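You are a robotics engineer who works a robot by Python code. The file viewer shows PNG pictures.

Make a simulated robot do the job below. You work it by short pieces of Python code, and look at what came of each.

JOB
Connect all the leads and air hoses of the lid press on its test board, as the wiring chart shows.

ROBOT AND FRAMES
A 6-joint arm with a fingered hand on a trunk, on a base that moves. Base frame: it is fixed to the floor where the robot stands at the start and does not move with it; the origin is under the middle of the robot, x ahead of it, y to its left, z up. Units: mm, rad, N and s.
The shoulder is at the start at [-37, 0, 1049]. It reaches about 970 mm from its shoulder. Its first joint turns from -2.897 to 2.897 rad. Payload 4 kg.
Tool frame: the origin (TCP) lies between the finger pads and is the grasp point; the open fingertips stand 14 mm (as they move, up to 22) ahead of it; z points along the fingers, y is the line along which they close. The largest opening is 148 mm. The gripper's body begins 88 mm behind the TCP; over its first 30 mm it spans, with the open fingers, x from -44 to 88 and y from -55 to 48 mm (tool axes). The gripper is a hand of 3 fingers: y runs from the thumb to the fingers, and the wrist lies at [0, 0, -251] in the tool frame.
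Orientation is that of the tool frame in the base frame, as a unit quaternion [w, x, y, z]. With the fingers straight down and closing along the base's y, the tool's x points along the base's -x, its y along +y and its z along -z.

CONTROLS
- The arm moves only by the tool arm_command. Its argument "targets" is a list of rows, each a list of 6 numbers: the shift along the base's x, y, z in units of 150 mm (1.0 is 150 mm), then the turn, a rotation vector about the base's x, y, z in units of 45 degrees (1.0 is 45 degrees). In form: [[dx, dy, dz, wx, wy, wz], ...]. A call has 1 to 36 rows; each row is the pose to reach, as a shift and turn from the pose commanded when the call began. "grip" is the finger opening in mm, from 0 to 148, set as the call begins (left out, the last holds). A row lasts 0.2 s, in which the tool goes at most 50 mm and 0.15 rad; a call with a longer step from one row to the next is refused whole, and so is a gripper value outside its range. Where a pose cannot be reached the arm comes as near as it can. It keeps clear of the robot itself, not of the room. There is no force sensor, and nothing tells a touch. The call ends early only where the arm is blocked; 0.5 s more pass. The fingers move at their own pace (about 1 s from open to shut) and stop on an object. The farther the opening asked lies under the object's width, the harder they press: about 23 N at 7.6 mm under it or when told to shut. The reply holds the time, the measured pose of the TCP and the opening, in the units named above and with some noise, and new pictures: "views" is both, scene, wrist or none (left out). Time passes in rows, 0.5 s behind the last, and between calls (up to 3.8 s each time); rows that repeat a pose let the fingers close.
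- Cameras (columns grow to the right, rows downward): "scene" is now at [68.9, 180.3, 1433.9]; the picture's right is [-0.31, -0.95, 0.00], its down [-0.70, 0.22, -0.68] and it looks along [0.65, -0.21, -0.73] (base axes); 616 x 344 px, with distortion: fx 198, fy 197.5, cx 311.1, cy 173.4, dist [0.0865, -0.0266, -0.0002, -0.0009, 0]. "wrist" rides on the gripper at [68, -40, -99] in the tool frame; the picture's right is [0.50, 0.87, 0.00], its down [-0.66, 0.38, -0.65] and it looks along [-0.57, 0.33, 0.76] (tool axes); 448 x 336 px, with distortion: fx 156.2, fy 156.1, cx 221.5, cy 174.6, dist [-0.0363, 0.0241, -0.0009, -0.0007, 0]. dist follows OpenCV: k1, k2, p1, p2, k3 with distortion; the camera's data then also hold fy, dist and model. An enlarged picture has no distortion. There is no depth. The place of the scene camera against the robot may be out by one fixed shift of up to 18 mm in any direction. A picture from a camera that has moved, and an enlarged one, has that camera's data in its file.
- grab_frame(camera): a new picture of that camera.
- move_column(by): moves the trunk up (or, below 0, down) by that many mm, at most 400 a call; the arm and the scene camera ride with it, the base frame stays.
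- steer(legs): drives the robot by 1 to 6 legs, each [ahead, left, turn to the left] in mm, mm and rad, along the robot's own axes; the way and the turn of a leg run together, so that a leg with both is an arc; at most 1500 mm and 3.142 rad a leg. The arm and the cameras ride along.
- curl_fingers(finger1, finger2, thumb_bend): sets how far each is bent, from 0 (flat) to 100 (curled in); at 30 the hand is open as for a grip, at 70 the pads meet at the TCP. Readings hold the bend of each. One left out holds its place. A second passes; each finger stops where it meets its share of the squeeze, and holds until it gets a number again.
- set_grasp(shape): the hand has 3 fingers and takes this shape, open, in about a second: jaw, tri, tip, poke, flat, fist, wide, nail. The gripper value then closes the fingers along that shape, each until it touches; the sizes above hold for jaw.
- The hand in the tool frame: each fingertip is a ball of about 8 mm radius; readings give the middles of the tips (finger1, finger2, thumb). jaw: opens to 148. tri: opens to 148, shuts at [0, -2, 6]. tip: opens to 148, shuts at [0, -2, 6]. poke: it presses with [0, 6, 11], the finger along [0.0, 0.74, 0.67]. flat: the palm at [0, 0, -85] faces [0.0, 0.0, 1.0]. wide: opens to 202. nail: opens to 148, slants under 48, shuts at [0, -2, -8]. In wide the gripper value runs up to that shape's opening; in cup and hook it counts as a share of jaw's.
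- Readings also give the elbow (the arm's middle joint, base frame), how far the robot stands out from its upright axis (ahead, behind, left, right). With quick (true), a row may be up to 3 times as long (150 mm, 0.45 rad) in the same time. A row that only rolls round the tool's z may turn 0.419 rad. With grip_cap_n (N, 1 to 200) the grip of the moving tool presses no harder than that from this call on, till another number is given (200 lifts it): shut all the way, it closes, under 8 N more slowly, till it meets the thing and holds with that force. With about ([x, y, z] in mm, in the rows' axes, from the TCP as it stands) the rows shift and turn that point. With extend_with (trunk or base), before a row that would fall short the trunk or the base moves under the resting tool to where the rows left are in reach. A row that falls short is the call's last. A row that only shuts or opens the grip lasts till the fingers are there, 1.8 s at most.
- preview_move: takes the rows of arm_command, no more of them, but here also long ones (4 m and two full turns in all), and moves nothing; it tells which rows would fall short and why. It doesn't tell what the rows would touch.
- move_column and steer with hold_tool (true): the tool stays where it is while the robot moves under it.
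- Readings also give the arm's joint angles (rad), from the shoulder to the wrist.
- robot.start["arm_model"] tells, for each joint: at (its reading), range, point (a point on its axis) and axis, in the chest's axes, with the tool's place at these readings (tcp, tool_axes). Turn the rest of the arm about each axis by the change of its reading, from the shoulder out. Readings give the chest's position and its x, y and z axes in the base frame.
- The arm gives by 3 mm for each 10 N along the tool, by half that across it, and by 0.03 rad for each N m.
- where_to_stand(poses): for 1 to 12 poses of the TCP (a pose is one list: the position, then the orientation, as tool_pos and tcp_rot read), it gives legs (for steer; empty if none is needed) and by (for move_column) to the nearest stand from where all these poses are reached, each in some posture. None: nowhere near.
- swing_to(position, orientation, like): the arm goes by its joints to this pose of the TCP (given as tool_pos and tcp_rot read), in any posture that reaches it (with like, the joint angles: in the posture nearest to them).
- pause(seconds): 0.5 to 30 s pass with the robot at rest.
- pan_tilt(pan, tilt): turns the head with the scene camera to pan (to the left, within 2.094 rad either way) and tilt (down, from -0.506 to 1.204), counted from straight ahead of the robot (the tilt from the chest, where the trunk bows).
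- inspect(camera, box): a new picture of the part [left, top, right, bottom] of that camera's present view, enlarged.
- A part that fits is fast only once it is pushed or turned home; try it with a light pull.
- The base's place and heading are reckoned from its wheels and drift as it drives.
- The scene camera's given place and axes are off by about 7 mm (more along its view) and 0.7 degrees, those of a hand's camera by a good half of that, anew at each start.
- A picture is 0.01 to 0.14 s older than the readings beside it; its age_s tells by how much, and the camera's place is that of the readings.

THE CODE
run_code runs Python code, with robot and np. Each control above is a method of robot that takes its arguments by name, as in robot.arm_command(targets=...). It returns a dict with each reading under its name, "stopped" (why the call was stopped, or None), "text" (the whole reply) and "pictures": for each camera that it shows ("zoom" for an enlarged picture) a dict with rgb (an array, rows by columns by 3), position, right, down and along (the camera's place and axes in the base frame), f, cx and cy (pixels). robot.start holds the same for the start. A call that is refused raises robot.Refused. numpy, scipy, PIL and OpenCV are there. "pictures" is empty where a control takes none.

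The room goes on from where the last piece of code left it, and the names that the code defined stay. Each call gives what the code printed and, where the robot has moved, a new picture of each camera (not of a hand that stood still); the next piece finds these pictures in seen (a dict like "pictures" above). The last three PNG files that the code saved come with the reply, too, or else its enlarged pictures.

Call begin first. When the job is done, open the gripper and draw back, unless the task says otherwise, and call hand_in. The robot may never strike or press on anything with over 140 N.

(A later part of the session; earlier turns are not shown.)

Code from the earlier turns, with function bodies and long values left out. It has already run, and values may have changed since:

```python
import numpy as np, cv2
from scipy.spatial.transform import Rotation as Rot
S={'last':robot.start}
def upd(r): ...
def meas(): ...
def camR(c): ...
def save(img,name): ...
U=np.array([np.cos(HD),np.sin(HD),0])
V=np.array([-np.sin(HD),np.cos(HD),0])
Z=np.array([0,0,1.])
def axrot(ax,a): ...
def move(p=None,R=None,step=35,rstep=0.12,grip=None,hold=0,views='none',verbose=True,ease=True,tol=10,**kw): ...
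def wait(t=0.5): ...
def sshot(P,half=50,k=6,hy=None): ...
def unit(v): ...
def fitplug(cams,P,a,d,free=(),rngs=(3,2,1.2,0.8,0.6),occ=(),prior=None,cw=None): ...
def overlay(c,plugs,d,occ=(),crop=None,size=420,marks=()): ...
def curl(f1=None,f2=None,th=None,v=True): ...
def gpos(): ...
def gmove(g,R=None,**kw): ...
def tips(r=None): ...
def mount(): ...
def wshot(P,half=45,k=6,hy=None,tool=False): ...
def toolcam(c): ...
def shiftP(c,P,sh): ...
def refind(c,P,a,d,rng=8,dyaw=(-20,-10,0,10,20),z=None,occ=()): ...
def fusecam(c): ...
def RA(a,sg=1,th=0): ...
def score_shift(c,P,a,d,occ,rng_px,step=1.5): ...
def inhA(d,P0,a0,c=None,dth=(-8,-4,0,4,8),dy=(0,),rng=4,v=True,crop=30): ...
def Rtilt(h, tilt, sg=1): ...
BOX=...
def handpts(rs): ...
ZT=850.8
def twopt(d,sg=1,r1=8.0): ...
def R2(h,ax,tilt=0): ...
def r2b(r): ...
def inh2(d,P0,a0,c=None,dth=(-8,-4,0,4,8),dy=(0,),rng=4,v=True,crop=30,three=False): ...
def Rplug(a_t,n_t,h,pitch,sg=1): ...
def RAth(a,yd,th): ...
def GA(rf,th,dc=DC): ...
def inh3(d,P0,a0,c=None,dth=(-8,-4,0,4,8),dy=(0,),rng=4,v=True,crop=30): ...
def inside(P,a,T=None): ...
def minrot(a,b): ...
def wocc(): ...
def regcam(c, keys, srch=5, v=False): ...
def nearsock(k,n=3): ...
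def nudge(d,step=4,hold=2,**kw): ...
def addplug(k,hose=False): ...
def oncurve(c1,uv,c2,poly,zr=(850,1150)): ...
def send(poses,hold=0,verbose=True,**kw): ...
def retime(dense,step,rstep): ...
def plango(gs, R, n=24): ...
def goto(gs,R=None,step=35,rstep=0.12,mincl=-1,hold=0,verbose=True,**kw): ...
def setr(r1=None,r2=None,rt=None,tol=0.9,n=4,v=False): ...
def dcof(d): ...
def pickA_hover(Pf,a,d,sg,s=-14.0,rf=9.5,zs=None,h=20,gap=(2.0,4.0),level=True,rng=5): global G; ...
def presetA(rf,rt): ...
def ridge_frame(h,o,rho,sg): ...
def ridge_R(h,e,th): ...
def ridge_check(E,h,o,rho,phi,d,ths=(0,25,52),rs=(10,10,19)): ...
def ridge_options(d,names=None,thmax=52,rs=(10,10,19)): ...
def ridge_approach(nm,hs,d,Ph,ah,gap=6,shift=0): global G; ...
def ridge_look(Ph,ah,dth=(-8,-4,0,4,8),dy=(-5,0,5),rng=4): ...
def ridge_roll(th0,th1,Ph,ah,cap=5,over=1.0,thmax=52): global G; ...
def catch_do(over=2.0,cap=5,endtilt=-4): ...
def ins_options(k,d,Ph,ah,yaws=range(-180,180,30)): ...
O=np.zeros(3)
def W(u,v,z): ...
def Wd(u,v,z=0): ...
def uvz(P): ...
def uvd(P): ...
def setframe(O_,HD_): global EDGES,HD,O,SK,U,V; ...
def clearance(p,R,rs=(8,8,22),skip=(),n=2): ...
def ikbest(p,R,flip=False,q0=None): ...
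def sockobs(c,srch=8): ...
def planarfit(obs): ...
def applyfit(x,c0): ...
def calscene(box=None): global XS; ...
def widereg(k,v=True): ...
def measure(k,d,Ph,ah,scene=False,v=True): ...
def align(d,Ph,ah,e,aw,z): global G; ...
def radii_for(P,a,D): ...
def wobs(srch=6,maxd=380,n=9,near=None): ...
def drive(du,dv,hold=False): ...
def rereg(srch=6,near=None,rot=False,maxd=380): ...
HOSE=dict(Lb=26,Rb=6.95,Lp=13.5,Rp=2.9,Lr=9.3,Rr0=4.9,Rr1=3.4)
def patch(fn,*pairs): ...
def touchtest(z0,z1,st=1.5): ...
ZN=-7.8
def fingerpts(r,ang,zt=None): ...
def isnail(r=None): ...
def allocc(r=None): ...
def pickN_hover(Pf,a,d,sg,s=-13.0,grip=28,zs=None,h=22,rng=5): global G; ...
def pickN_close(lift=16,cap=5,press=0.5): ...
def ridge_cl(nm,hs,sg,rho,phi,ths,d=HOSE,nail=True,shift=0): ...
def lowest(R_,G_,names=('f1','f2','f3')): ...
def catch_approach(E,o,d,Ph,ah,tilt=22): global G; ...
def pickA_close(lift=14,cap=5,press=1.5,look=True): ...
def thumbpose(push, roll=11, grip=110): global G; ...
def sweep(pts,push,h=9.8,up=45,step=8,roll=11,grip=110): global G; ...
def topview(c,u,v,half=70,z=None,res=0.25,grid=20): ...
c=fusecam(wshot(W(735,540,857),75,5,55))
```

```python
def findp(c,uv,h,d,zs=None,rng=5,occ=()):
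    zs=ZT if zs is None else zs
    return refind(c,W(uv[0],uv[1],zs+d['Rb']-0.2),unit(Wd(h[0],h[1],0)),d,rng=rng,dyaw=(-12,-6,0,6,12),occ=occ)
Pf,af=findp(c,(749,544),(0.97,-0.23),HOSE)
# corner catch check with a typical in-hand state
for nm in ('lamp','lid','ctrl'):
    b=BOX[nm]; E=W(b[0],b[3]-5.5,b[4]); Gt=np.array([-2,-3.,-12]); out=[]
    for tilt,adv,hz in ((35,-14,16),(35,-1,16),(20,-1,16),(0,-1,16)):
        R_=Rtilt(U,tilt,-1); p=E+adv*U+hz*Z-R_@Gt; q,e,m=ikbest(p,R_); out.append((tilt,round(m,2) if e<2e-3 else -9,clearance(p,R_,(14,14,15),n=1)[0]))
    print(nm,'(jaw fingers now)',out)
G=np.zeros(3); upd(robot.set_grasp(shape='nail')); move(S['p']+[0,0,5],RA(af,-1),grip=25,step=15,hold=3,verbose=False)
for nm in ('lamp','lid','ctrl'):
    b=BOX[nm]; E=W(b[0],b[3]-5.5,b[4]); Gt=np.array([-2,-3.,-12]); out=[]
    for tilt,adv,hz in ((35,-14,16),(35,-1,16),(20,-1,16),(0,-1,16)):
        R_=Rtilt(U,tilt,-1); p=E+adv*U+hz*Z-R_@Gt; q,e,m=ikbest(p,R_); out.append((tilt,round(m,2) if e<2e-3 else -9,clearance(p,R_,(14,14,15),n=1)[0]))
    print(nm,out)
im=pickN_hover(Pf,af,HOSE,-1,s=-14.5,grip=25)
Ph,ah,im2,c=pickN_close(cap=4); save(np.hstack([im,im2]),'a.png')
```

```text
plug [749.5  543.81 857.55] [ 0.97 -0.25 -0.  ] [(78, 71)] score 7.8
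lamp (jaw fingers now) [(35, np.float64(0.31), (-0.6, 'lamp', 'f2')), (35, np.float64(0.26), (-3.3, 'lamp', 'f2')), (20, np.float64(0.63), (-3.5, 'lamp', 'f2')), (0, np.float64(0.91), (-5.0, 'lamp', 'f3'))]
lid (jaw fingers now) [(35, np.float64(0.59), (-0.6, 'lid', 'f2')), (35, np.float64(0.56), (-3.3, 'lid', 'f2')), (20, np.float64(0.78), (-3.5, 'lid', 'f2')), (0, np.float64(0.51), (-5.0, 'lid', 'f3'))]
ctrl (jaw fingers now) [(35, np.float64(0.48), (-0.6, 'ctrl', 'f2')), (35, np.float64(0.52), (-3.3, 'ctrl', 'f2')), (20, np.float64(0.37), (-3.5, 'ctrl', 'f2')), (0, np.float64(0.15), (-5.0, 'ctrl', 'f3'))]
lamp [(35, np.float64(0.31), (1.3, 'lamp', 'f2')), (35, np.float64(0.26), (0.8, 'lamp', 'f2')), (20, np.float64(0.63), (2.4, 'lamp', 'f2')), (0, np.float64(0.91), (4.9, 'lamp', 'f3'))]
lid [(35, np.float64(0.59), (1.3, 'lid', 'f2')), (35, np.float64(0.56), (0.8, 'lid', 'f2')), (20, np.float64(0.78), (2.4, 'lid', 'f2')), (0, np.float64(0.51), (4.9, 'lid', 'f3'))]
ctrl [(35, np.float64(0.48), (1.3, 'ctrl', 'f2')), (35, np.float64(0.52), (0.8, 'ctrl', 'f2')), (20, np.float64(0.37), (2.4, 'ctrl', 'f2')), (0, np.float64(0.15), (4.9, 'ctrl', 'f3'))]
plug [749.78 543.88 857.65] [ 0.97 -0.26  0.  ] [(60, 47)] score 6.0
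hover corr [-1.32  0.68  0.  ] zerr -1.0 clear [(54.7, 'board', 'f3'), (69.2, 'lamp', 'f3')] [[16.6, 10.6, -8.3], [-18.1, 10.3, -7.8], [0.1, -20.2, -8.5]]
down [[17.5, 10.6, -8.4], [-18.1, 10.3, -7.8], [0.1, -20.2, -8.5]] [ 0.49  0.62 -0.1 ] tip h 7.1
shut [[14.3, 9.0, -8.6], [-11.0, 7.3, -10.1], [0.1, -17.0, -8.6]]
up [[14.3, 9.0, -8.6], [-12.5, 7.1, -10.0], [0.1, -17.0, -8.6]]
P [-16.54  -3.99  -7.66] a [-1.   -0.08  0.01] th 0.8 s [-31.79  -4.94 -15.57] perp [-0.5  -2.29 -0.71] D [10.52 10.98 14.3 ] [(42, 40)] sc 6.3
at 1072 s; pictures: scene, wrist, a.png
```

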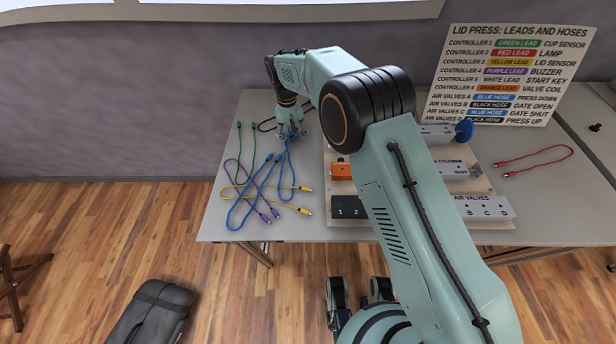

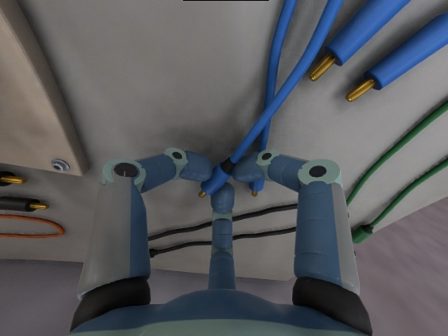

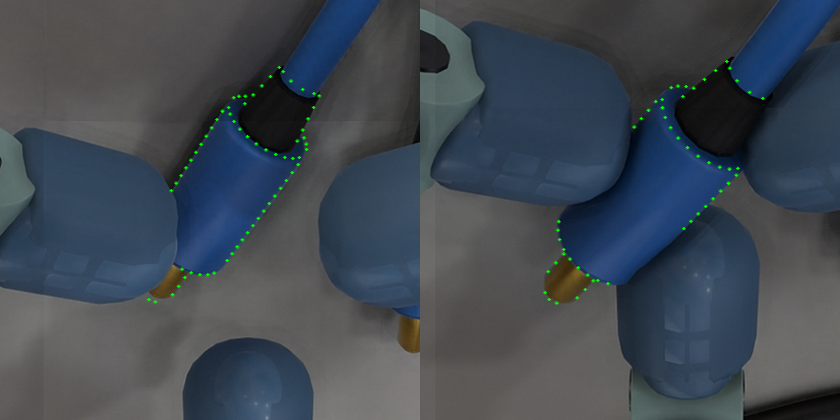

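```python
Ph,ah,im0=ridge_approach('lampL',-1,HOSE,Ph,ah); ims=[im0]
if S['score']>4:
    Ph,ah,im1=ridge_roll(0,24,Ph,ah,cap=4,thmax=44); ims.append(im1)
    if S['score']>3.5 and S['th']>5:
        Ph,ah,im2=ridge_roll(24,44,Ph,ah,cap=4,thmax=44); ims.append(im2); print(meas()[0]-S['p'])
save(np.hstack(ims),'a.png')
```

```text
at [763.8 238.9 891.7] err [ 1.63 -0.55 -3.43] rerr [ 0. -0. -0.] grip 16.4 t 1078.0
P [-18.43  -5.06  -7.79] a [-0.98 -0.16 -0.07] th -4.2 s [-33.39  -7.6  -16.25] perp [-3.11 -2.34 -2.16] D [ 9.61 10.93 14.91] [(40, 38)] sc 6.2
   axis vs seat: along normal 3.5, across -2.8; axis err n 0.6 deg, across 10.2 deg inside [ 6.78  2.74 -2.26] [[13.2, 9.3, -8.6], [-12.5, 6.7, -9.7], [0.1, -17.0, -8.6]]
P [-20.25  -5.58  -4.49] a [-0.98 -0.17  0.08] th 4.9 s [-35.18 -11.54 -18.44] perp [-1.97 -3.53 -2.36] D [ 7.79 12.54 14.88] [(41, 36)] sc 5.6
   axis vs seat: along normal -2.1, across 0.3; axis err n 13.8 deg, across 15.6 deg inside [ 0.61 -2.1   3.  ] [[12.9, 7.7, -9.3], [-11.2, 8.2, -8.8], [0.1, -17.0, -8.6]]
at 1082 s; pictures: scene, wrist, a.png
```

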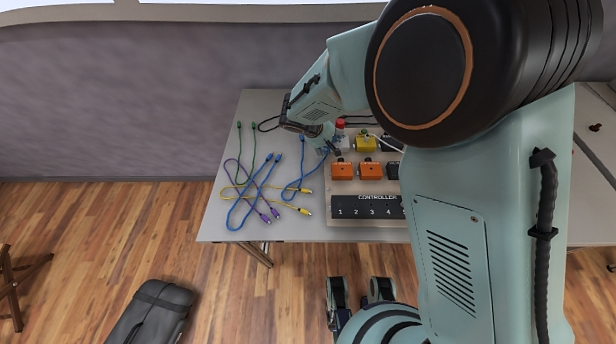

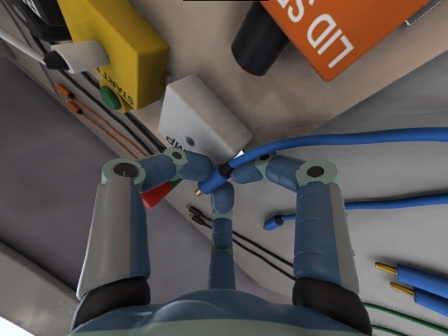

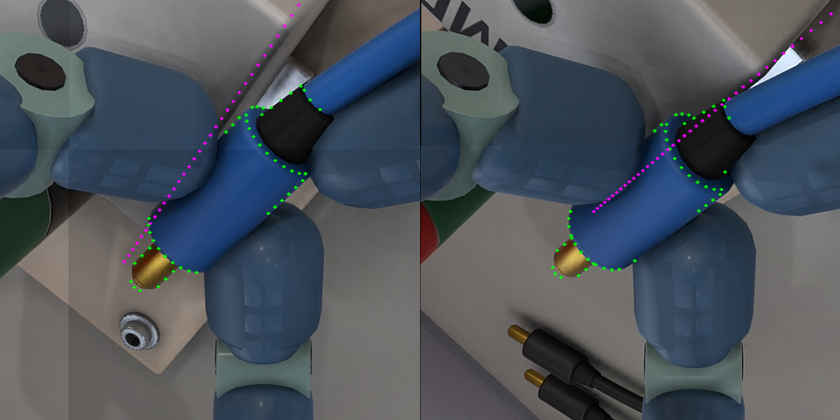

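```python
Ph,ah,im2=ridge_roll(24,36,Ph,ah,cap=4,thmax=48,over=1.5); ims=[im2]; print(meas()[0]-S['p'])
if S['score']>3.5:
    Ph,ah,im2=ridge_roll(36,48,Ph,ah,cap=4,thmax=48,over=1.5); ims.append(im2); print(meas()[0]-S['p'])
save(np.hstack(ims),'a.png')
```

```text
P [-18.26  -6.68  -3.59] a [-0.94 -0.19  0.29] th 17.2 s [-33.51 -11.19 -17.31] perp [ 3.47 -3.37  1.88] D [10.21 12.47 12.3 ] [(47, 37)] sc 5.2
   axis vs seat: along normal 0.2, across 3.4; axis err n 13.0 deg, across 16.3 deg inside [10.21  2.76  0.74] [[12.5, 9.0, -9.5], [-10.9, 7.2, -9.4], [0.7, -15.4, -7.5]]
[-1.26 -0.35 -0.57]
P [-16.23  11.64  19.35] a [-0.57  0.24  0.79] th 54.2 s [-38.93 -26.74 -37.17] perp [  5.73 -12.5   -1.98] D [ 7.89 12.65 18.89] [(41, 35)] sc 6.1
   axis vs seat: along normal -0.5, across -4.0; axis err n -1.0 deg, across -14.8 deg inside [ 4.24  3.82 10.27] [[11.3, 7.7, -9.0], [-10.9, 7.2, -9.4], [0.7, -15.4, -7.5]]
[ 0.42  0.04 -0.19]
at 1085 s; pictures: scene, wrist, a.png
```

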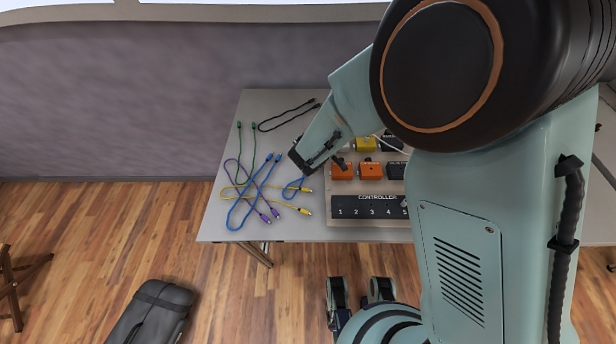

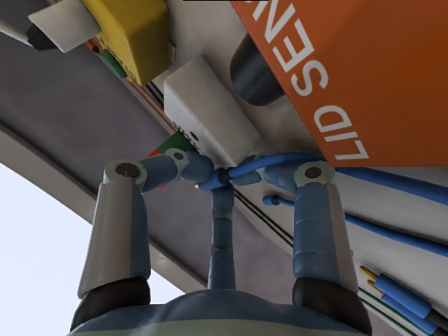

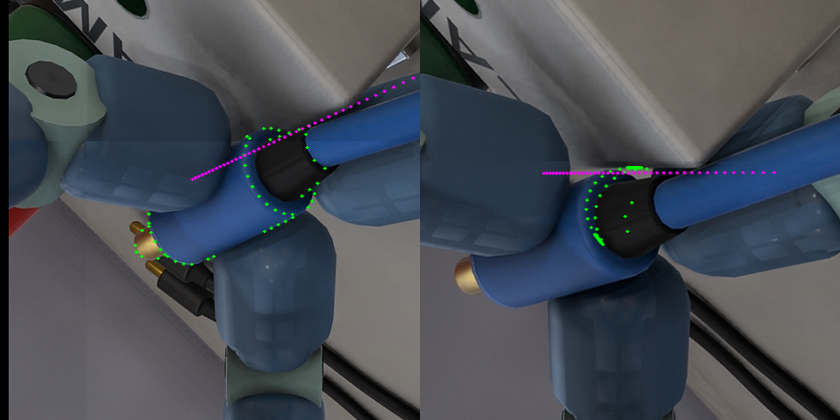

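```python
def rotplug(Ph,ah,dth):
    T=np.array(S['last']['fingertips']); mid=(T[0]+T[1])/4+T[2]/2; s=(mid-Ph)@ah; g=Ph+s*ah
    a=Rot.from_rotvec([0,-np.radians(dth)*S['sg'],0]).as_matrix()@ah; return g-s*a,a
Ph=np.array([-18.26,-6.68,-3.59]); ah=unit([-0.94,-0.19,0.29])
Ph,ah,im,c=inh3(HOSE,*rotplug(Ph,ah,8),dth=(-8,-4,0,4,8),dy=(-5,0,5),rng=4); print(inside(Ph,ah)); save(im,'a.png')
```

```text
P [-18.16  -7.39  -2.12] a [-0.89 -0.23  0.4 ] th 24.3 s [-32.37 -12.73 -17.02] perp [ 5.83 -3.65  2.84] D [ 9.74 12.51 12.62] [(44, 36)] sc 6.2
[9.49 4.62 0.43]
at 1085 s; pictures: a.png
```

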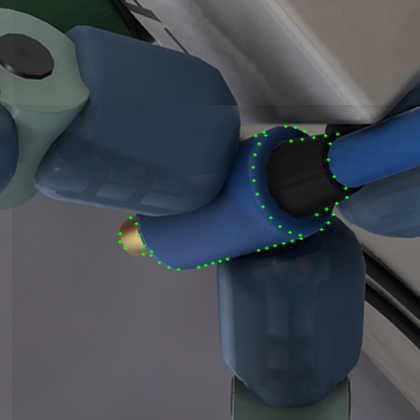

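```python
def Rcatch(h,tilt,xl):
    Rl=np.array([xl,np.cross(Z,xl),Z]).T; Rw=np.array([h,np.cross(-Z,h),-Z]).T
    return axrot(np.cross(Z,h),np.radians(tilt))@Rw@Rl.T
def gripmid(Ph,ah,d):
    # plug-axis point between the fingers that touch the body
    T=np.array(S['last']['fingertips']); s=(T-Ph)@ah; w=np.array([1,1,2.])*(s>-d['Lb']-2); w=w if w.sum()>0 else np.ones(3)
    return float(s@w/w.sum())
def catch_approach(E,o,d,Ph,ah,incl=58,gap=4):
    global G
    h=-o; s=gripmid(Ph,ah,d); G=Ph+s*ah; xl=unit(ah*[1,1,0]); tilt=incl-np.degrees(np.arcsin(ah[2]))
    R_=Rcatch(h,tilt,xl); tip=R_@(Ph+d['Lp']*ah-G); low=lowest(R_,G)
    hz=max(low+2.0,-s+2.5); eng=-tip[2]-hz
    g0=E+o*(tip@h+d['Rp']+gap)+hz*Z; T=np.array(S['last']['fingertips']); rs=np.hypot(T[:,0],T[:,1])
    cl=min(clearance(g-Rcatch(h,t,xl)@G,Rcatch(h,t,xl),rs,n=1)[0] for g,t in ((g0,tilt),(E+hz*Z,tilt),(E+hz*Z,0)))
    print('catch: s %.1f tilt %.0f height %.1f tip depth %.1f'%(s,tilt,hz,eng),cl); assert cl[0]>-0.5 and eng>3.5
    S['ck']=dict(E=E,o=o,h=h,hz=hz,tilt=tilt,d=d,s=s,xl=xl,g0=g0,incl=incl)
    goto([np.r_[gpos()[:2],max(gpos()[2],g0[2]+22)],g0+o*2+22*Z],R_,step=25,rstep=0.13,verbose=False); gmove(g0,step=8,hold=1,verbose=False)
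def catch_look(Ph,ah,elev,dth=(-12,-6,0,6,12)):
    k=S['ck']; t=np.radians(elev); a0=k['xl']*np.cos(t)+Z*np.sin(t)
    Ph,ah,im,c=inh3(k['d'],G-k['s']*a0,a0,dth=dth,dy=(-6,0,6),rng=5); print('   elev %.0f'%np.degrees(np.arcsin(ah[2])),'inside',inside(Ph,ah),S['last']['fingertips'],'give',uvd(meas()[0]-S['p']))
    return Ph,ah,im
k=S['rg']; nudge(k['nrm']*14,step=5,hold=0); gmove(gpos()+Wd(-15,12,18),RA(k['h'],S['sg']),step=15,rstep=0.13,verbose=False)
Ph,ah,im1,_=inh3(HOSE,Ph,ah,dth=(-8,0,8),dy=(-6,0,6),rng=4); print(inside(Ph,ah),S['last']['fingertips']); save(im1,'a.png')
assert S['score']>4
catch_approach(W(652.7,406,894.5),-U,HOSE,Ph,ah)
Ph,ah,im2=catch_look(Ph,ah,np.degrees(np.arcsin(ah[2])),dth=(-6,0,6)); save(np.hstack([im1,im2]),'a.png')
```

```text
P [-17.5   -7.39  -2.98] a [-0.9  -0.18  0.39] th 23.5 s [-31.03 -11.05 -16.8 ] perp [ 5.94 -3.26  3.1 ] D [11.44 13.25 11.56] [(41, 36)] sc 6.3
[11.16  4.57 -0.14] [[11.3, 7.7, -9.0], [-10.9, 7.2, -9.4], [0.7, -15.4, -7.5]]
catch: s -14.9 tilt 35 height 17.4 tip depth 6.7 (6.7, 'lamp', 'f2')
P [-17.94  -7.25  -3.45] a [-0.92 -0.17  0.36] th 21.3 s [-31.41 -11.8  -17.81] perp [ 5.46 -3.2   2.27] D [11.07 12.3  11.15] [(43, 39)] sc 5.8
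   elev 21 inside [10.69  3.92  0.34] [[11.3, 7.7, -9.0], [-10.2, 6.5, -9.9], [1.0, -14.9, -8.4]] give [-1.44 -1.47 -1.87]
at 1093 s; pictures: scene, wrist, a.png
```

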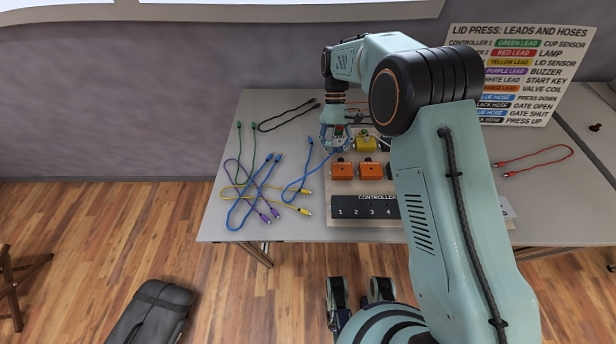

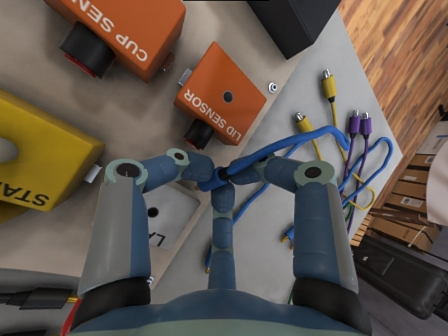

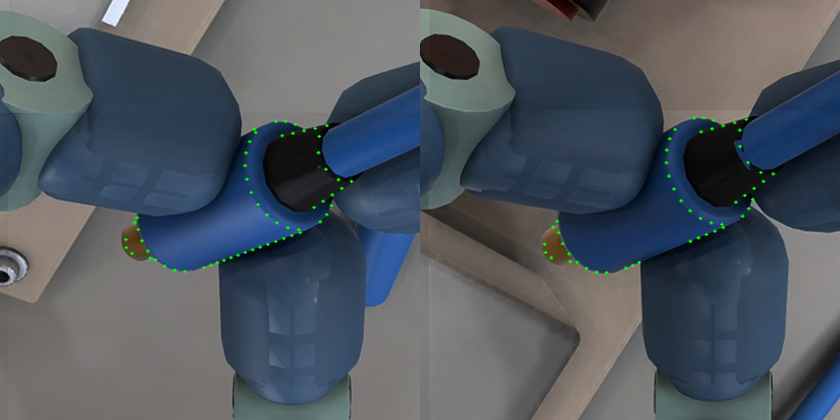

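```python
k=S['ck']; d=k['d']; g1=k['E']+k['o']*(d['Rp']-0.5)+k['hz']*Z
gmove(gpos()-[0,0,1.5],step=3,verbose=False); gmove(g1+k['o']*4,step=3,hold=1,verbose=False)
Ph,ah,im1=catch_look(Ph,ah,45); ims=[im1]
if S['score']>4 and S['th']>32:
    gmove(g1+0.5*Z,Rcatch(k['h'],18,k['xl']),step=2,rstep=0.06,hold=1,verbose=False)
    Ph,ah,im2=catch_look(Ph,ah,66); ims.append(im2)
save(np.hstack(ims),'a.png')
```

```text
P [-16.2   -6.65   3.25] a [-0.78 -0.14  0.6 ] th 37.6 s [-30.89 -14.22 -17.21] perp [ 5.96 -5.91  1.43] D [12.63 14.05 12.63] [(37, 34)] sc 6.5
   elev 37 inside [11.84  3.77  2.12] [[10.4, 8.8, -9.7], [-10.1, 8.0, -8.9], [-0.4, -16.6, -7.1]] give [-0.06 -0.52 -0.27]
P [-8.39 -4.17  6.87] a [-0.49 -0.08  0.87] th 60.3 s [-24.53 -14.24 -15.  ] perp [ 7.3  -8.3   0.02] D [11.56 13.56 13.73] [(34, 31)] sc 4.0
   elev 60 inside [9.72 4.21 4.4 ] [[9.7, 6.8, -10.1], [-9.0, 7.7, -8.8], [-0.4, -16.6, -7.1]] give [ 0.5   0.92 -0.72]
at 1098 s; pictures: scene, wrist, a.png
```

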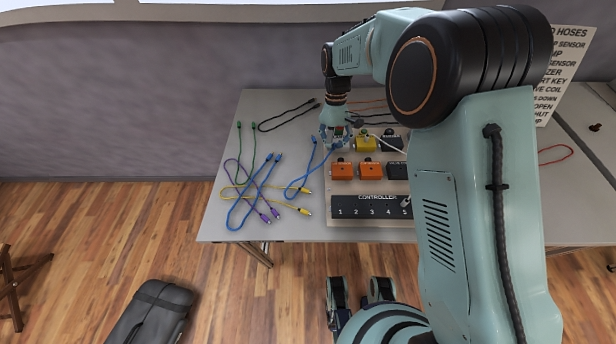

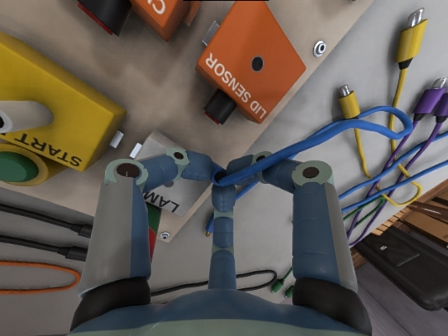

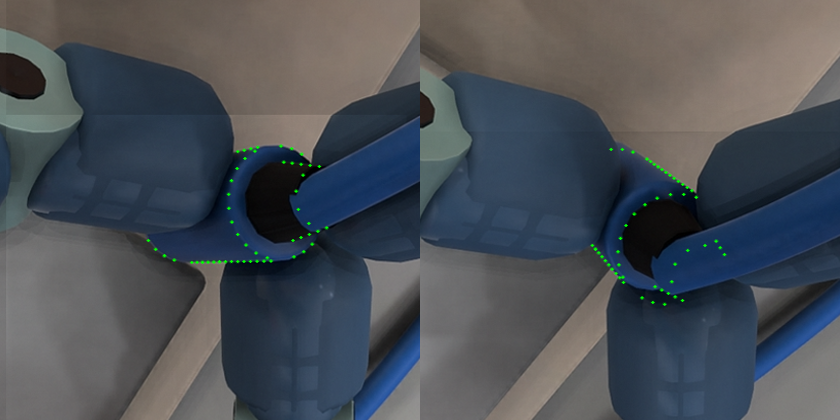

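```python
G=Ph+(-17.0)*ah; k['s']=-17.0; k['xl']=unit(ah*[1,1,0]); print(uvd(gpos()-k['E']))
g2=k['E']+k['o']*(d['Rp']-2.0)+20*Z; g2+=V*((gpos()-g2)@V)
gmove(g2,Rcatch(k['h'],-6,k['xl']),step=2,rstep=0.06,hold=1,verbose=False)
Ph,ah,im1=catch_look(Ph,ah,84)
nudge(k['o']*6+[0,0,22],step=8,hold=0)
r=move(grip=0,grip_cap_n=200,hold=8,verbose=False); print(r['fingertips'])
Ph,ah,im2,c=inh3(HOSE,Ph,ah,dth=(-8,0,8),dy=(-6,0,6),rng=4); print(inside(Ph,ah))
cs=sshot(gpos(),22,6,18); save(np.hstack([im1,im2]),'a.png'); save(cs['rgb'],'b.png')
```

```text
[-6.87  1.2  18.32]
P [ 2.87 -1.77 13.41] a [-0.02 -0.02  1.  ] th 88.7 s [-21.87 -22.98 -21.04] perp [  7.95 -11.28  -3.15] D [12.86 13.02 13.07] [(45, 43)] sc 4.6
   elev 88 inside [8.46 2.72 7.85] [[11.3, 8.7, -8.1], [-7.9, 5.1, -9.7], [0.2, -14.1, -7.9]] give [ 0.61  0.29 -2.15]
[[10.5, 9.0, -7.9], [-6.9, 3.7, -10.5], [-0.1, -13.0, -8.2]]
P [4.26 1.94 3.91] a [-0.14  0.2   0.97] th 82.1 s [-10.9  -12.13 -14.13] perp [  4.56 -13.03  -5.98] D [10.45 13.71 13.76] [(24, 20)] sc 2.3
[ 7.74  0.01 10.34]
at 1106 s; pictures: scene, wrist, a.png, b.png
```

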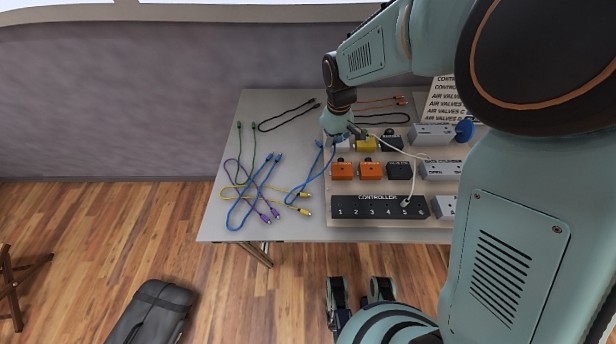

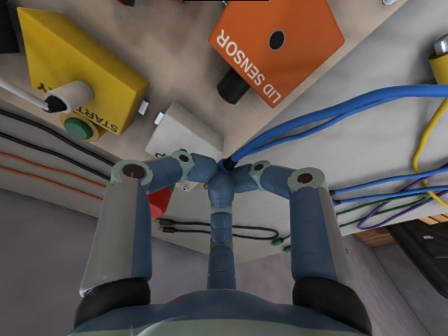

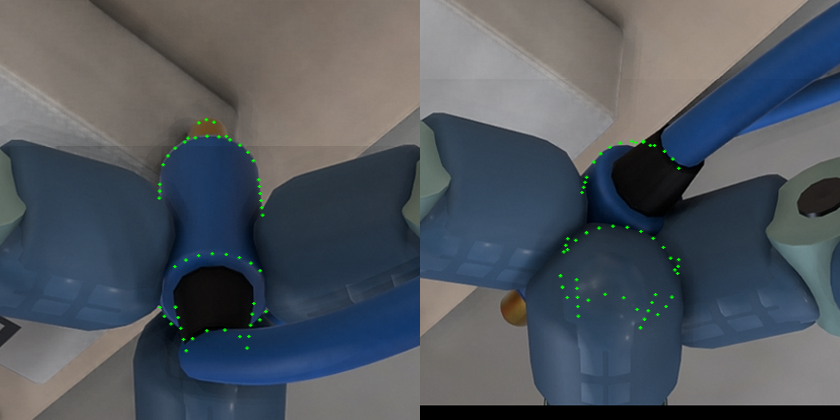

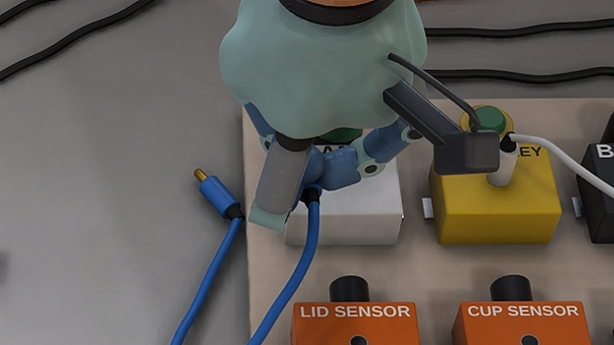

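```python
best=None; c=wshot(np.array([0,0,0.]),42,6,40,tool=True)
for el in (20,35,50):
    for az in (160,180,200):
        a0=np.array([np.cos(np.radians(az))*np.cos(np.radians(el)),np.sin(np.radians(az))*np.cos(np.radians(el)),np.sin(np.radians(el))])
        P0=np.array([4,-2,-6.])+26*a0; ct=toolcam(c); occ=allocc()
        v_,sh=score_shift(ct,P0,a0,HOSE,occ,5*ct['f']/125,2.0); P_=shiftP(ct,P0,sh)
        P_,a_,_,info=fitplug([ct],P_,a0,HOSE,occ=occ,rngs=(1.5,1.0,0.7)); v_,_=score_shift(ct,P_,a_,HOSE,occ,0)
        if best is None or v_>best[0]: best=(v_,P_,a_,info)
print(best); save(overlay(ct,[best[1:3]],HOSE,occ,crop=32,size=600),'a.png'); print(wait(0.5)['fingertips'])
```

```text
(np.float64(5.255107876856391), array([-10.27,   9.17,  25.23]), array([-0.59,  0.2 ,  0.79]), [(55, 41)])
[[2.8, 11.5, -8.7], [1.6, -1.3, -15.1], [-0.2, -11.3, -7.1]]
at 1107 s; pictures: scene, wrist, a.png
```

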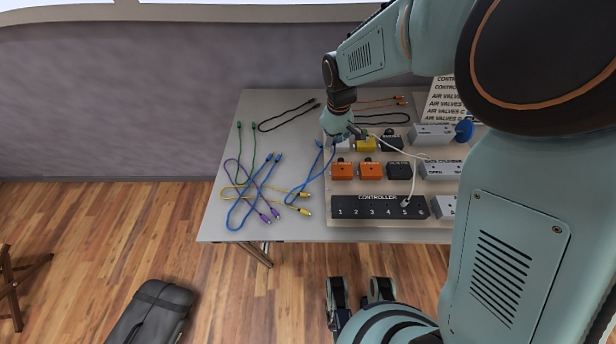

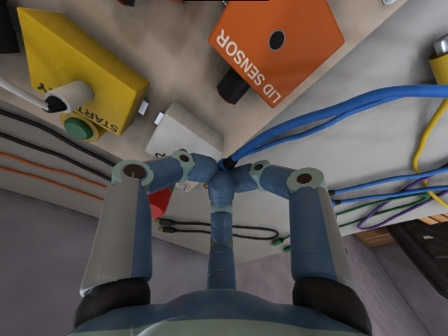

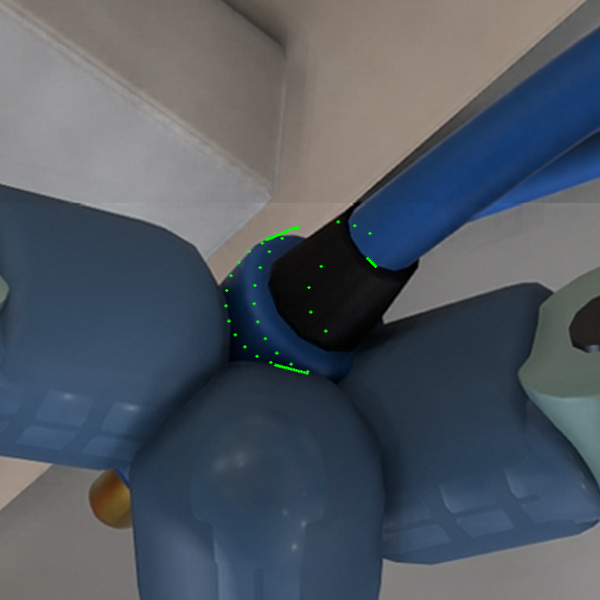

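```python
G=np.array([0,0,0.]); hd=uvd(S['R']@np.array([-1,0,0.])); print(hd)
move(grip_cap_n=8,hold=1,verbose=False)
gmove(W(665,470,935),RA(U,-1),step=20,verbose=False); gmove(W(720,545,885),step=20,verbose=False); gmove(W(725,550,ZT+14),step=8,verbose=False)
r=move(grip=44,hold=4,verbose=False); nudge([0,0,45],step=15,hold=2)
c=fusecam(wshot(W(730,520,857),80,5,55)); save(topview(c,730,520,half=90,res=0.3),'b.png')
```

```text
[0.98 0.17 0.1 ]
at 1117 s; pictures: scene, wrist, b.png
```

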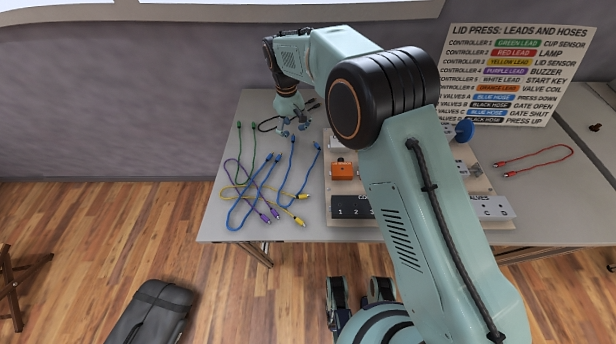

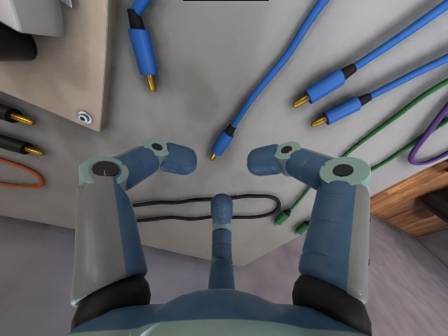

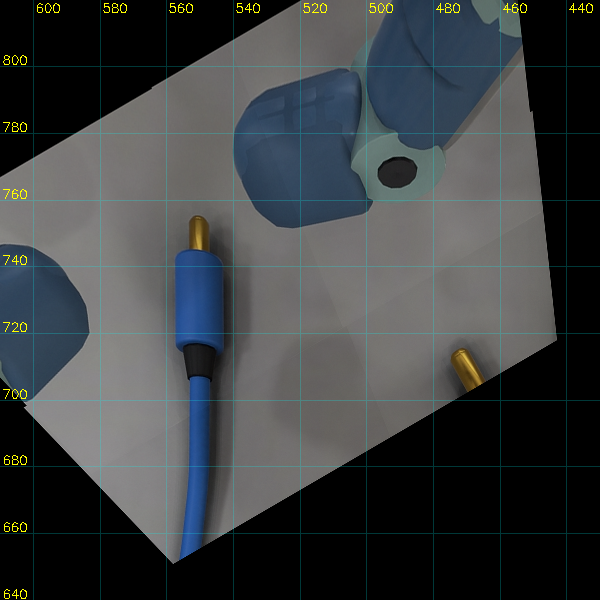

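```python
patch(ridge_roll,("    return ridge_look(G-s*a0,a0,dth=(-15,-10,-5,0,5),dy=(-6,0,6,12),rng=5)","    return ridge_look(*rotplug(Ph,ah,0.6*(th1-th0)),dth=(-12,-6,0,6,12),dy=(-6,0,6),rng=5)"))
def catch_approach(E,o,d,Ph,ah,incl=64,gap=4):
    # E: point of the edge where the pin tip is to touch
    global G
    h=-o; s=gripmid(Ph,ah,d); G=Ph+s*ah; xl=unit(ah*[1,1,0]); tilt=incl-np.degrees(np.arcsin(ah[2]))
    R_=Rcatch(h,tilt,xl); tip=R_@(Ph+d['Lp']*ah-G); T=np.array(S['last']['fingertips']); rs=np.hypot(T[:,0],T[:,1]); back=tip@h+d['Rp']+gap
    def cl(hz): return min(clearance(E+o*b+hz*Z-R_@G,R_,rs,n=1)[0] for b in (back,back/2,d['Rp']+3))
    hz=-s+2.5
    while cl(hz)[0]<1.8 and hz<30: hz+=0.5
    eng=-tip[2]-hz; g0=E+o*back+hz*Z
    print('catch: s %.1f tilt %.0f height %.1f tip depth %.1f'%(s,tilt,hz,eng),cl(hz)); assert eng>3.5
    S['ck']=dict(E=E,o=o,h=h,hz=hz,tilt=tilt,d=d,s=s,xl=xl,g0=g0,incl=incl)
    goto([np.r_[gpos()[:2],max(gpos()[2],g0[2]+22)],g0+o*2+22*Z],R_,step=25,rstep=0.13,verbose=False); gmove(g0,step=8,hold=1,verbose=False)
Pf,af=findp(c,(742,550),(1,0),HOSE)
im=pickN_hover(Pf,af,HOSE,-1,s=-13.3,grip=27)
Ph,ah,im2,c=pickN_close(cap=4); ims=[im2]; assert S['score']>4
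Ph,ah,im0=ridge_approach('lampL',-1,HOSE,Ph,ah); ims.append(im0)
if S['score']>4:
    Ph,ah,im1=ridge_roll(0,24,Ph,ah,cap=4,thmax=46); ims.append(im1)
    if S['score']>3.5:
        Ph,ah,im2=ridge_roll(24,46,Ph,ah,cap=4,thmax=46); ims.append(im2); print(meas()[0]-S['p'])
save(cv2.resize(np.hstack(ims),None,fx=0.8,fy=0.8),'a.png')
```

```text
plug [741.44 550.36 857.55] [1. 0. 0.] [(81, 77)] score 7.9
plug [741.08 550.92 857.65] [ 1. -0.  0.] [(69, 59)] score 7.4
hover corr [-1.07  0.34  0.  ] zerr -0.5 clear [(55.0, 'board', 'f3'), (71.2, 'lamp', 'f3')] [[19.7, 9.8, -7.8], [-18.6, 11.1, -7.6], [0.3, -21.6, -8.1]]
down [[18.0, 10.3, -8.2], [-18.6, 11.1, -7.6], [0.3, -21.6, -8.1]] [ 1.87 -0.16  0.  ] tip h 7.0
shut [[13.7, 6.9, -9.6], [-14.4, 7.6, -8.8], [-0.3, -16.5, -8.6]]
up [[12.9, 7.8, -8.7], [-14.2, 7.1, -7.3], [-0.2, -17.2, -7.7]]
P [-11.94  -1.53  -6.58] a [-0.99  0.04 -0.11] th -6.4 s [-24.03   2.69 -12.22] perp [-4.86 -0.46 -2.41] D [11.46  8.53 15.35] [(36, 30)] sc 5.1
at [764.2 239.8 897.5] err [ 0.75  0.24 -0.33] rerr [ 0. -0. -0.] grip 16.5 t 1133.1
P [-9.67 -2.25 -8.22] a [-1.    0.06 -0.05] th -3.1 s [-21.91   3.58  -9.94] perp [-1.7   0.28 -0.58] D [11.43  9.96 13.63] [(43, 41)] sc 6.5
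   axis vs seat: along normal 8.1, across 1.1; axis err n 4.2 deg, across -1.7 deg inside [ 8.41  1.19 -0.08] [[12.9, 7.8, -8.7], [-12.7, 7.9, -8.1], [-0.5, -16.4, -8.3]]
P [-9.25 -1.61 -7.59] a [-0.92  0.05  0.39] th 22.9 s [-20.79   3.45  -9.93] perp [ 7.11 -1.81  2.24] D [12.16  9.53 14.58] [(48, 41)] sc 6.8
   axis vs seat: along normal -0.9, across 0.3; axis err n 2.1 deg, across -2.0 deg inside [9.44 5.03 0.21] [[13.1, 7.2, -9.3], [-12.7, 7.9, -8.1], [0.1, -16.5, -9.1]]
P [-9.76 -0.33 -3.96] a [-0.67  0.09  0.73] th 47.4 s [-17.91  -1.7  -13.11] perp [10.49 -5.05  2.27] D [13.95  8.64 13.92] [(36, 29)] sc 4.3
   axis vs seat: along normal -0.0, across -0.4; axis err n 0.7 deg, across -5.4 deg inside [7.65 6.77 2.43] [[10.6, 7.2, -10.6], [-11.9, 6.5, -9.1], [-0.1, -15.2, -11.1]]
[ 0.16  0.44 -0.96]
at 1139 s; pictures: scene, wrist, a.png
```

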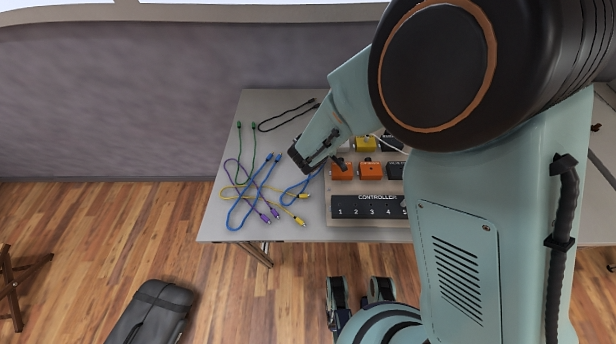

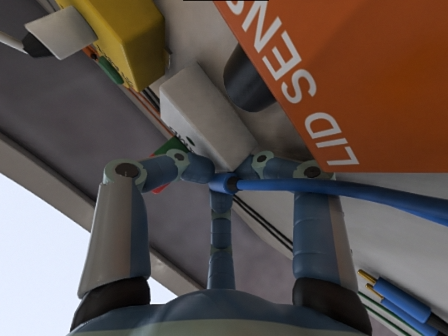

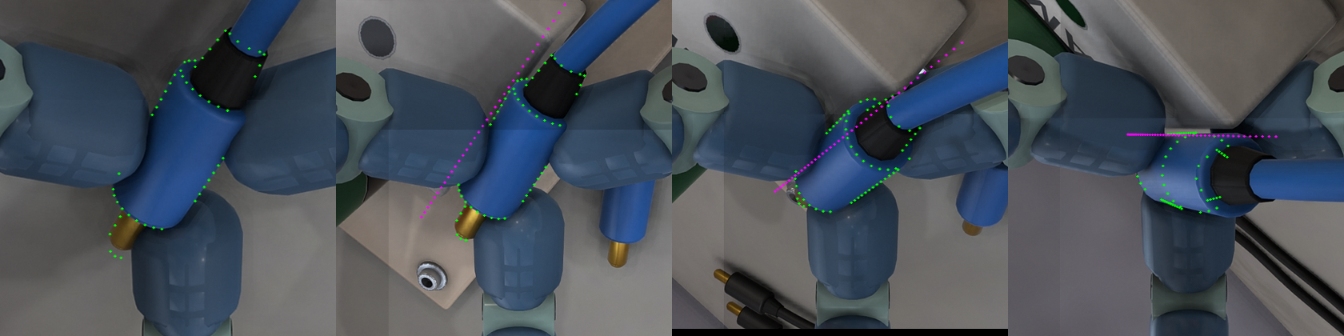

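```python
def inh4(d,P0,a0,c=None,dth=(-16,-8,0,8,16),dy=(-8,0,8),ds=(-5,0,5),rng=4,v=True,crop=30,top=6):
    c=c or wshot(P0-12*a0,42,6,40,tool=True); ct=toolcam(c); occ=allocc(); T=np.array(S['last']['fingertips']); mid=(T[0]+T[1])/4+T[2]/2
    sc=ct['f']/np.linalg.norm(P0-ct['position']); cands=[]; sg=S['sg']; s0=(mid-P0)@a0; g=P0+s0*a0
    for t in dth:
        for y in dy:
            a=unit(Rot.from_rotvec(np.radians([0,-t*sg,0])).as_matrix()@a0+[0,np.radians(y),0])
            for s in ds:
                P=g-(s0+s)*a; v_,sh=score_shift(ct,P,a,d,occ,rng*sc,2.5); cands.append((v_,shiftP(ct,P,sh),a))
    def prior(P,a):
        D=[np.linalg.norm(np.cross(t-P,a)) for t in T]; return [(D[0]-D[2]+1.2)*0.25,(D[1]-D[2]+1.2)*0.25]
    cands.sort(key=lambda x:-x[0]); best=None; seen_=[]
    for v_,P,a in cands:
        if any(np.linalg.norm(P-p_)<1.5 and a@a_>0.998 for p_,a_ in seen_): continue
        seen_.append((P,a))
        P,a,_,info=fitplug([ct],P,a,d,occ=occ,prior=prior,rngs=(1.5,1.0,0.6))
        v_,_=score_shift(ct,P,a,d,occ,0); D=np.array([np.linalg.norm(np.cross(t-P,a)) for t in T])
        pen=0.25*max(0,abs(D.mean()-12.6)-1.5)+0.25*max(0,np.linalg.norm(P+((mid-P)@a)*a-mid)-6)+0.15*max(0,abs((mid-P)@a-s0)-6)
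        if best is None or v_-pen>best[0]: best=(v_-pen,P,a,info)
        if len(seen_)>=top: break
    v_,P,a,info=best; e=unit(np.cross(a,[0,1,0]))*sg; S['th']=np.degrees(np.arctan2(a[2],a[0]*sg)); S['score']=v_; S['s']=(mid-P)@a
    if v: print('P',P.round(1),'a',np.round(a,2),'th %.0f'%S['th'],'s',((T-P)@a).round(1),'perp',((T-P)@e).round(1),'D',np.array([np.linalg.norm(np.cross(t-P,a)) for t in T]).round(1),'in',inside(P,a).round(1),info,'sc %.1f'%v_)
    return P,a,overlay(ct,[(P,a)],d,occ,crop=crop),c
import time; t0=time.time()
Ph,ah,im,c=inh4(HOSE,*rotplug(np.array([-9.25,-1.61,-7.59]),unit([-0.92,0.05,0.39]),15)); save(im,'a.png'); print(time.time()-t0)
```

```text
P [ -4.8  -2.6 -10.1] a [-0.72 -0.09  0.68] th 43 s [-12.4   5.   -2.9] perp [10.3 -4.1  2.6] D [13.4 10.4 13.2] in [9.3 6.8 1.2] [(49, 45)] sc 6.9
7.7534120082855225
at 1139 s; pictures: a.png
```

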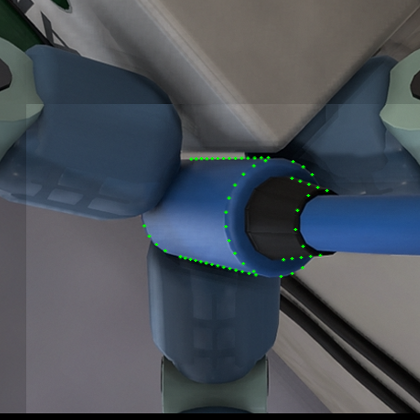

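```python
k=S['rg']; nudge(k['nrm']*14,step=5,hold=0); gmove(gpos()+Wd(0,20,10),RA(U,-1),step=15,rstep=0.13,verbose=False)
gmove(W(720,545,890),step=20,verbose=False); gmove(W(722,550,ZT+24),step=8,verbose=False)
r=move(grip=44,hold=4,verbose=False); nudge(Wd(25,0,5),step=10,hold=0); nudge([0,0,45],step=15,hold=0)
def trial(cap,b,n):
    move(grip=14,hold=3,verbose=False,grip_cap_n=200); move(grip=7,hold=3,verbose=False); curl(th=b,v=False); r=wait(1.5); print('start',r['fingertips']); t0=r['clock']
    rows=[[0,0,0.01*((i+1)%2),0,0,0] for i in range(n)]; rows[-1]=[0,0,0,0,0,0.02]
    r=upd(robot.arm_command(targets=rows,grip=7.0,grip_cap_n=cap,views='none')); print('  %.1f'%(r['clock']-t0),r['fingertips'])
    for i in range(4):
        r=upd(robot.arm_command(targets=[[0,0,0,0,0,-0.02*(-1)**i]],views='none')); print('  %.1f'%(r['clock']-t0),r['fingertips'])
    upd(robot.arm_command(targets=[[0,0,0,0,0,-0.02]],views='none'))
trial(4,50,1); trial(4,50,3)
```

```text
start [[9.8, 6.7, -7.5], [-10.2, 6.0, -8.1], [-0.1, -33.9, -1.5]]
  0.7 [[9.8, 6.7, -7.5], [-10.2, 6.0, -8.1], [-0.1, -19.4, -7.7]]
  1.5 [[9.0, 5.3, -9.2], [-9.5, 5.1, -7.1], [0.6, -12.0, -8.3]]
  2.0 [[8.9, 6.4, -7.6], [-8.9, 6.3, -7.9], [0.6, -12.0, -8.3]]
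  2.4 [[8.9, 6.4, -7.6], [-8.9, 6.3, -7.9], [0.6, -12.0, -8.3]]
  2.9 [[8.9, 6.4, -7.6], [-8.9, 6.3, -7.9], [0.6, -12.0, -8.3]]
start [[9.2, 6.3, -8.0], [-10.3, 5.8, -8.1], [0.8, -33.1, -2.1]]
  1.1 [[9.6, 5.3, -7.9], [-10.3, 5.8, -8.1], [0.0, -14.0, -8.0]]
  1.7 [[9.6, 5.3, -7.9], [-8.8, 4.6, -8.0], [0.3, -11.5, -7.8]]
  2.3 [[10.1, 6.3, -8.4], [-10.0, 5.0, -8.0], [0.3, -11.5, -7.8]]
  2.8 [[10.1, 6.3, -8.4], [-10.0, 5.0, -8.0], [0.3, -11.5, -7.8]]
  3.3 [[10.1, 6.3, -8.4], [-10.0, 5.0, -8.0], [0.3, -11.5, -7.8]]
at 1169 s; pictures: scene, wrist
```

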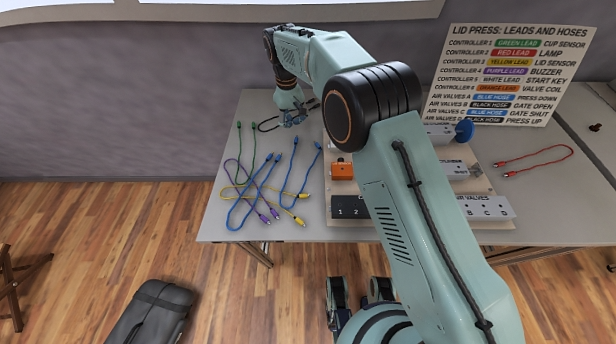

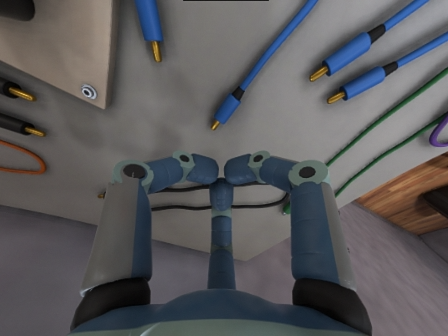

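```python
GN=7.0
def presetN(g=None,b=49):
    g=GN if g is None else g
    if not isnail(): upd(robot.set_grasp(shape='nail'))
    move(grip=g+8,hold=3,verbose=False,grip_cap_n=200); move(grip=g,hold=3,verbose=False); r=curl(th=b,v=False); r=wait(0.5); print('preset',r['fingertips'])
def pickM_hover(Pf,a,d,sg,s=-13.0,zs=None,h=24,rng=5,gap=1.5):
    global G
    S['sg']=sg; zs=ZT if zs is None else zs
    T=np.array(S['last']['fingertips']); G=np.array([(T[0,0]+T[1,0])/2,(T[0,1]+T[1,1])/2-12.8-gap,ZN]); R_=RA(a,sg); g=Pf+s*a; g[2]=zs+7.3
    if gpos()[2]>g[2]+75 or np.linalg.norm((gpos()-g)[:2])>20: goto([np.r_[gpos()[:2],max(gpos()[2],g[2]+55)],np.r_[g[:2],max(gpos()[2],g[2]+55)],g+[0,0,45]],R_,verbose=False)
    gmove(g+[0,0,h],R_,step=18,hold=3,verbose=False)
    c=fusecam(wshot(Pf-8*a,45,6,40))
    P,a1=refind(c,Pf,a,d,rng=rng,dyaw=(-10,-5,0,5,10),occ=wocc(),z=zs+d['Rb']-0.1)
    pm,Rm=meas(); mid=(pm+c['position']-Rm@mount()['position'])/2+Rm@G
    e=P+s*a1-mid; e[2]=0; ze=mid[2]-gpos()[2]; T=np.array(S['last']['fingertips'])
    print('hover corr',uvd(e),'zerr %.1f'%ze,'clear',clearance(g-R_@G,R_,np.hypot(T[:,0],T[:,1]),skip=('table',)))
    S['pk']=dict(g=gpos()*[1,1,0]+e+[0,0,g[2]],a=a1,d=d,s=s,ze=ze,gap=gap,zs=zs)
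    return overlay(c,[(P,a1)],d,wocc(),crop=35)
def pickM_close(lift=15,cap=5,press=0.5):
    k=S['pk']; g=k['g']; R_=RA(k['a'],S['sg']); d=k['d']; yd=R_[:,1]
    gmove(np.r_[g[:2],gpos()[2]],R_,step=10,verbose=False)
    r=gmove(g+[0,0,6.5],step=6,hold=1,verbose=False); print('down',r['fingertips'],meas()[0]-S['p'])
    p=g-yd*(k['gap']-0.3)-[0,0,press]-R_@G
    r=send([(p,R_)],hold=6,verbose=False,grip=GN,grip_cap_n=cap); print('shut',r['fingertips'],meas()[0]-S['p'],'tip h',tips()[:,2]-k['zs'])
    r=move(p+[0,0,lift],step=6,verbose=False); print('up',r['fingertips'])
    T=np.array(r['fingertips']); ah=np.array([S['sg'],0,0.]); Ph=(T[0]+T[1])/4+T[2]/2-k['s']*ah
    return inh4(d,Ph,ah,dth=(-6,0,6),dy=(-5,0,5),ds=(0,),top=3)
presetN(); c=fusecam(wshot(W(730,550,857),60,5,50)); save(topview(c,730,550,half=50,res=0.3),'b.png')
Pf,af=findp(c,(738,550),(1,0),HOSE,rng=10,occ=wocc())
```

```text
preset [[10.0, 5.4, -8.2], [-9.9, 5.5, -7.8], [0.4, -36.2, -1.1]]
plug [733.23 536.64 857.55] [ 0.99 -0.11  0.  ] [(79, 71)] score 8.2
at 1173 s; pictures: scene, wrist, b.png
```

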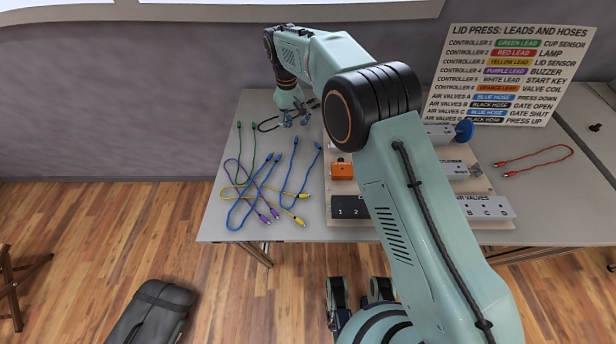

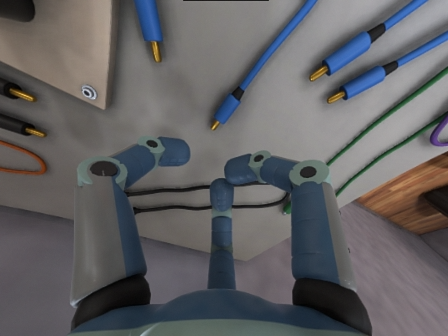

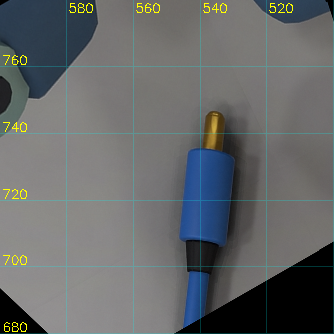

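```python
im=pickM_hover(Pf,af,HOSE,-1,s=-13.0)
Ph,ah,im1,c=pickM_close(); wait(4); Ph,ah,im2,c=inh4(HOSE,Ph,ah,dth=(-6,0,6),dy=(-5,0,5),ds=(0,),top=3); print(S['last']['fingertips'])
save(np.hstack([im,im1,im2]),'a.png')
```

```text
plug [732.85 536.93 857.65] [ 0.99 -0.11  0.  ] [(79, 71)] score 7.6
hover corr [-0.26  2.27  0.  ] zerr -0.5 clear [(43.1, 'board', 'f3'), (54.7, 'lamp', 'f3')]
down [[10.0, 5.4, -8.2], [-9.9, 5.5, -7.8], [0.0, -33.5, -3.8]] [-0.49 -0.24 -1.3 ]
shut [[6.9, 5.2, -8.4], [-6.9, 4.6, -9.1], [0.2, -19.4, -9.5]] [ 1.24  0.58 -1.3 ] tip h [6.1 6.8 7.2]
up [[7.1, 4.8, -10.2], [-5.9, 4.1, -9.4], [-0.3, -19.9, -8.0]]
P [-11.6  -7.4  -9.1] a [-1.   -0.02 -0.04] th -2 s [-18.9  -5.9 -11. ] perp [-1.7 -0.5  0.7] D [11.9 11.3 12.8] in [10.7  0.5  0.1] [(47, 42)] sc 6.2
P [-11.8  -6.9  -9.1] a [-1.   -0.03 -0.04] th -2 s [-19.5  -5.3 -11.4] perp [-0.5 -1.7  0. ] D [11.6 12.5 13. ] in [ 9.9 -0.2  0.9] [(46, 41)] sc 6.3
[[7.3, 5.3, -8.8], [-6.8, 5.6, -10.6], [-0.1, -19.6, -8.6]]
at 1186 s; pictures: scene, wrist, a.png
```

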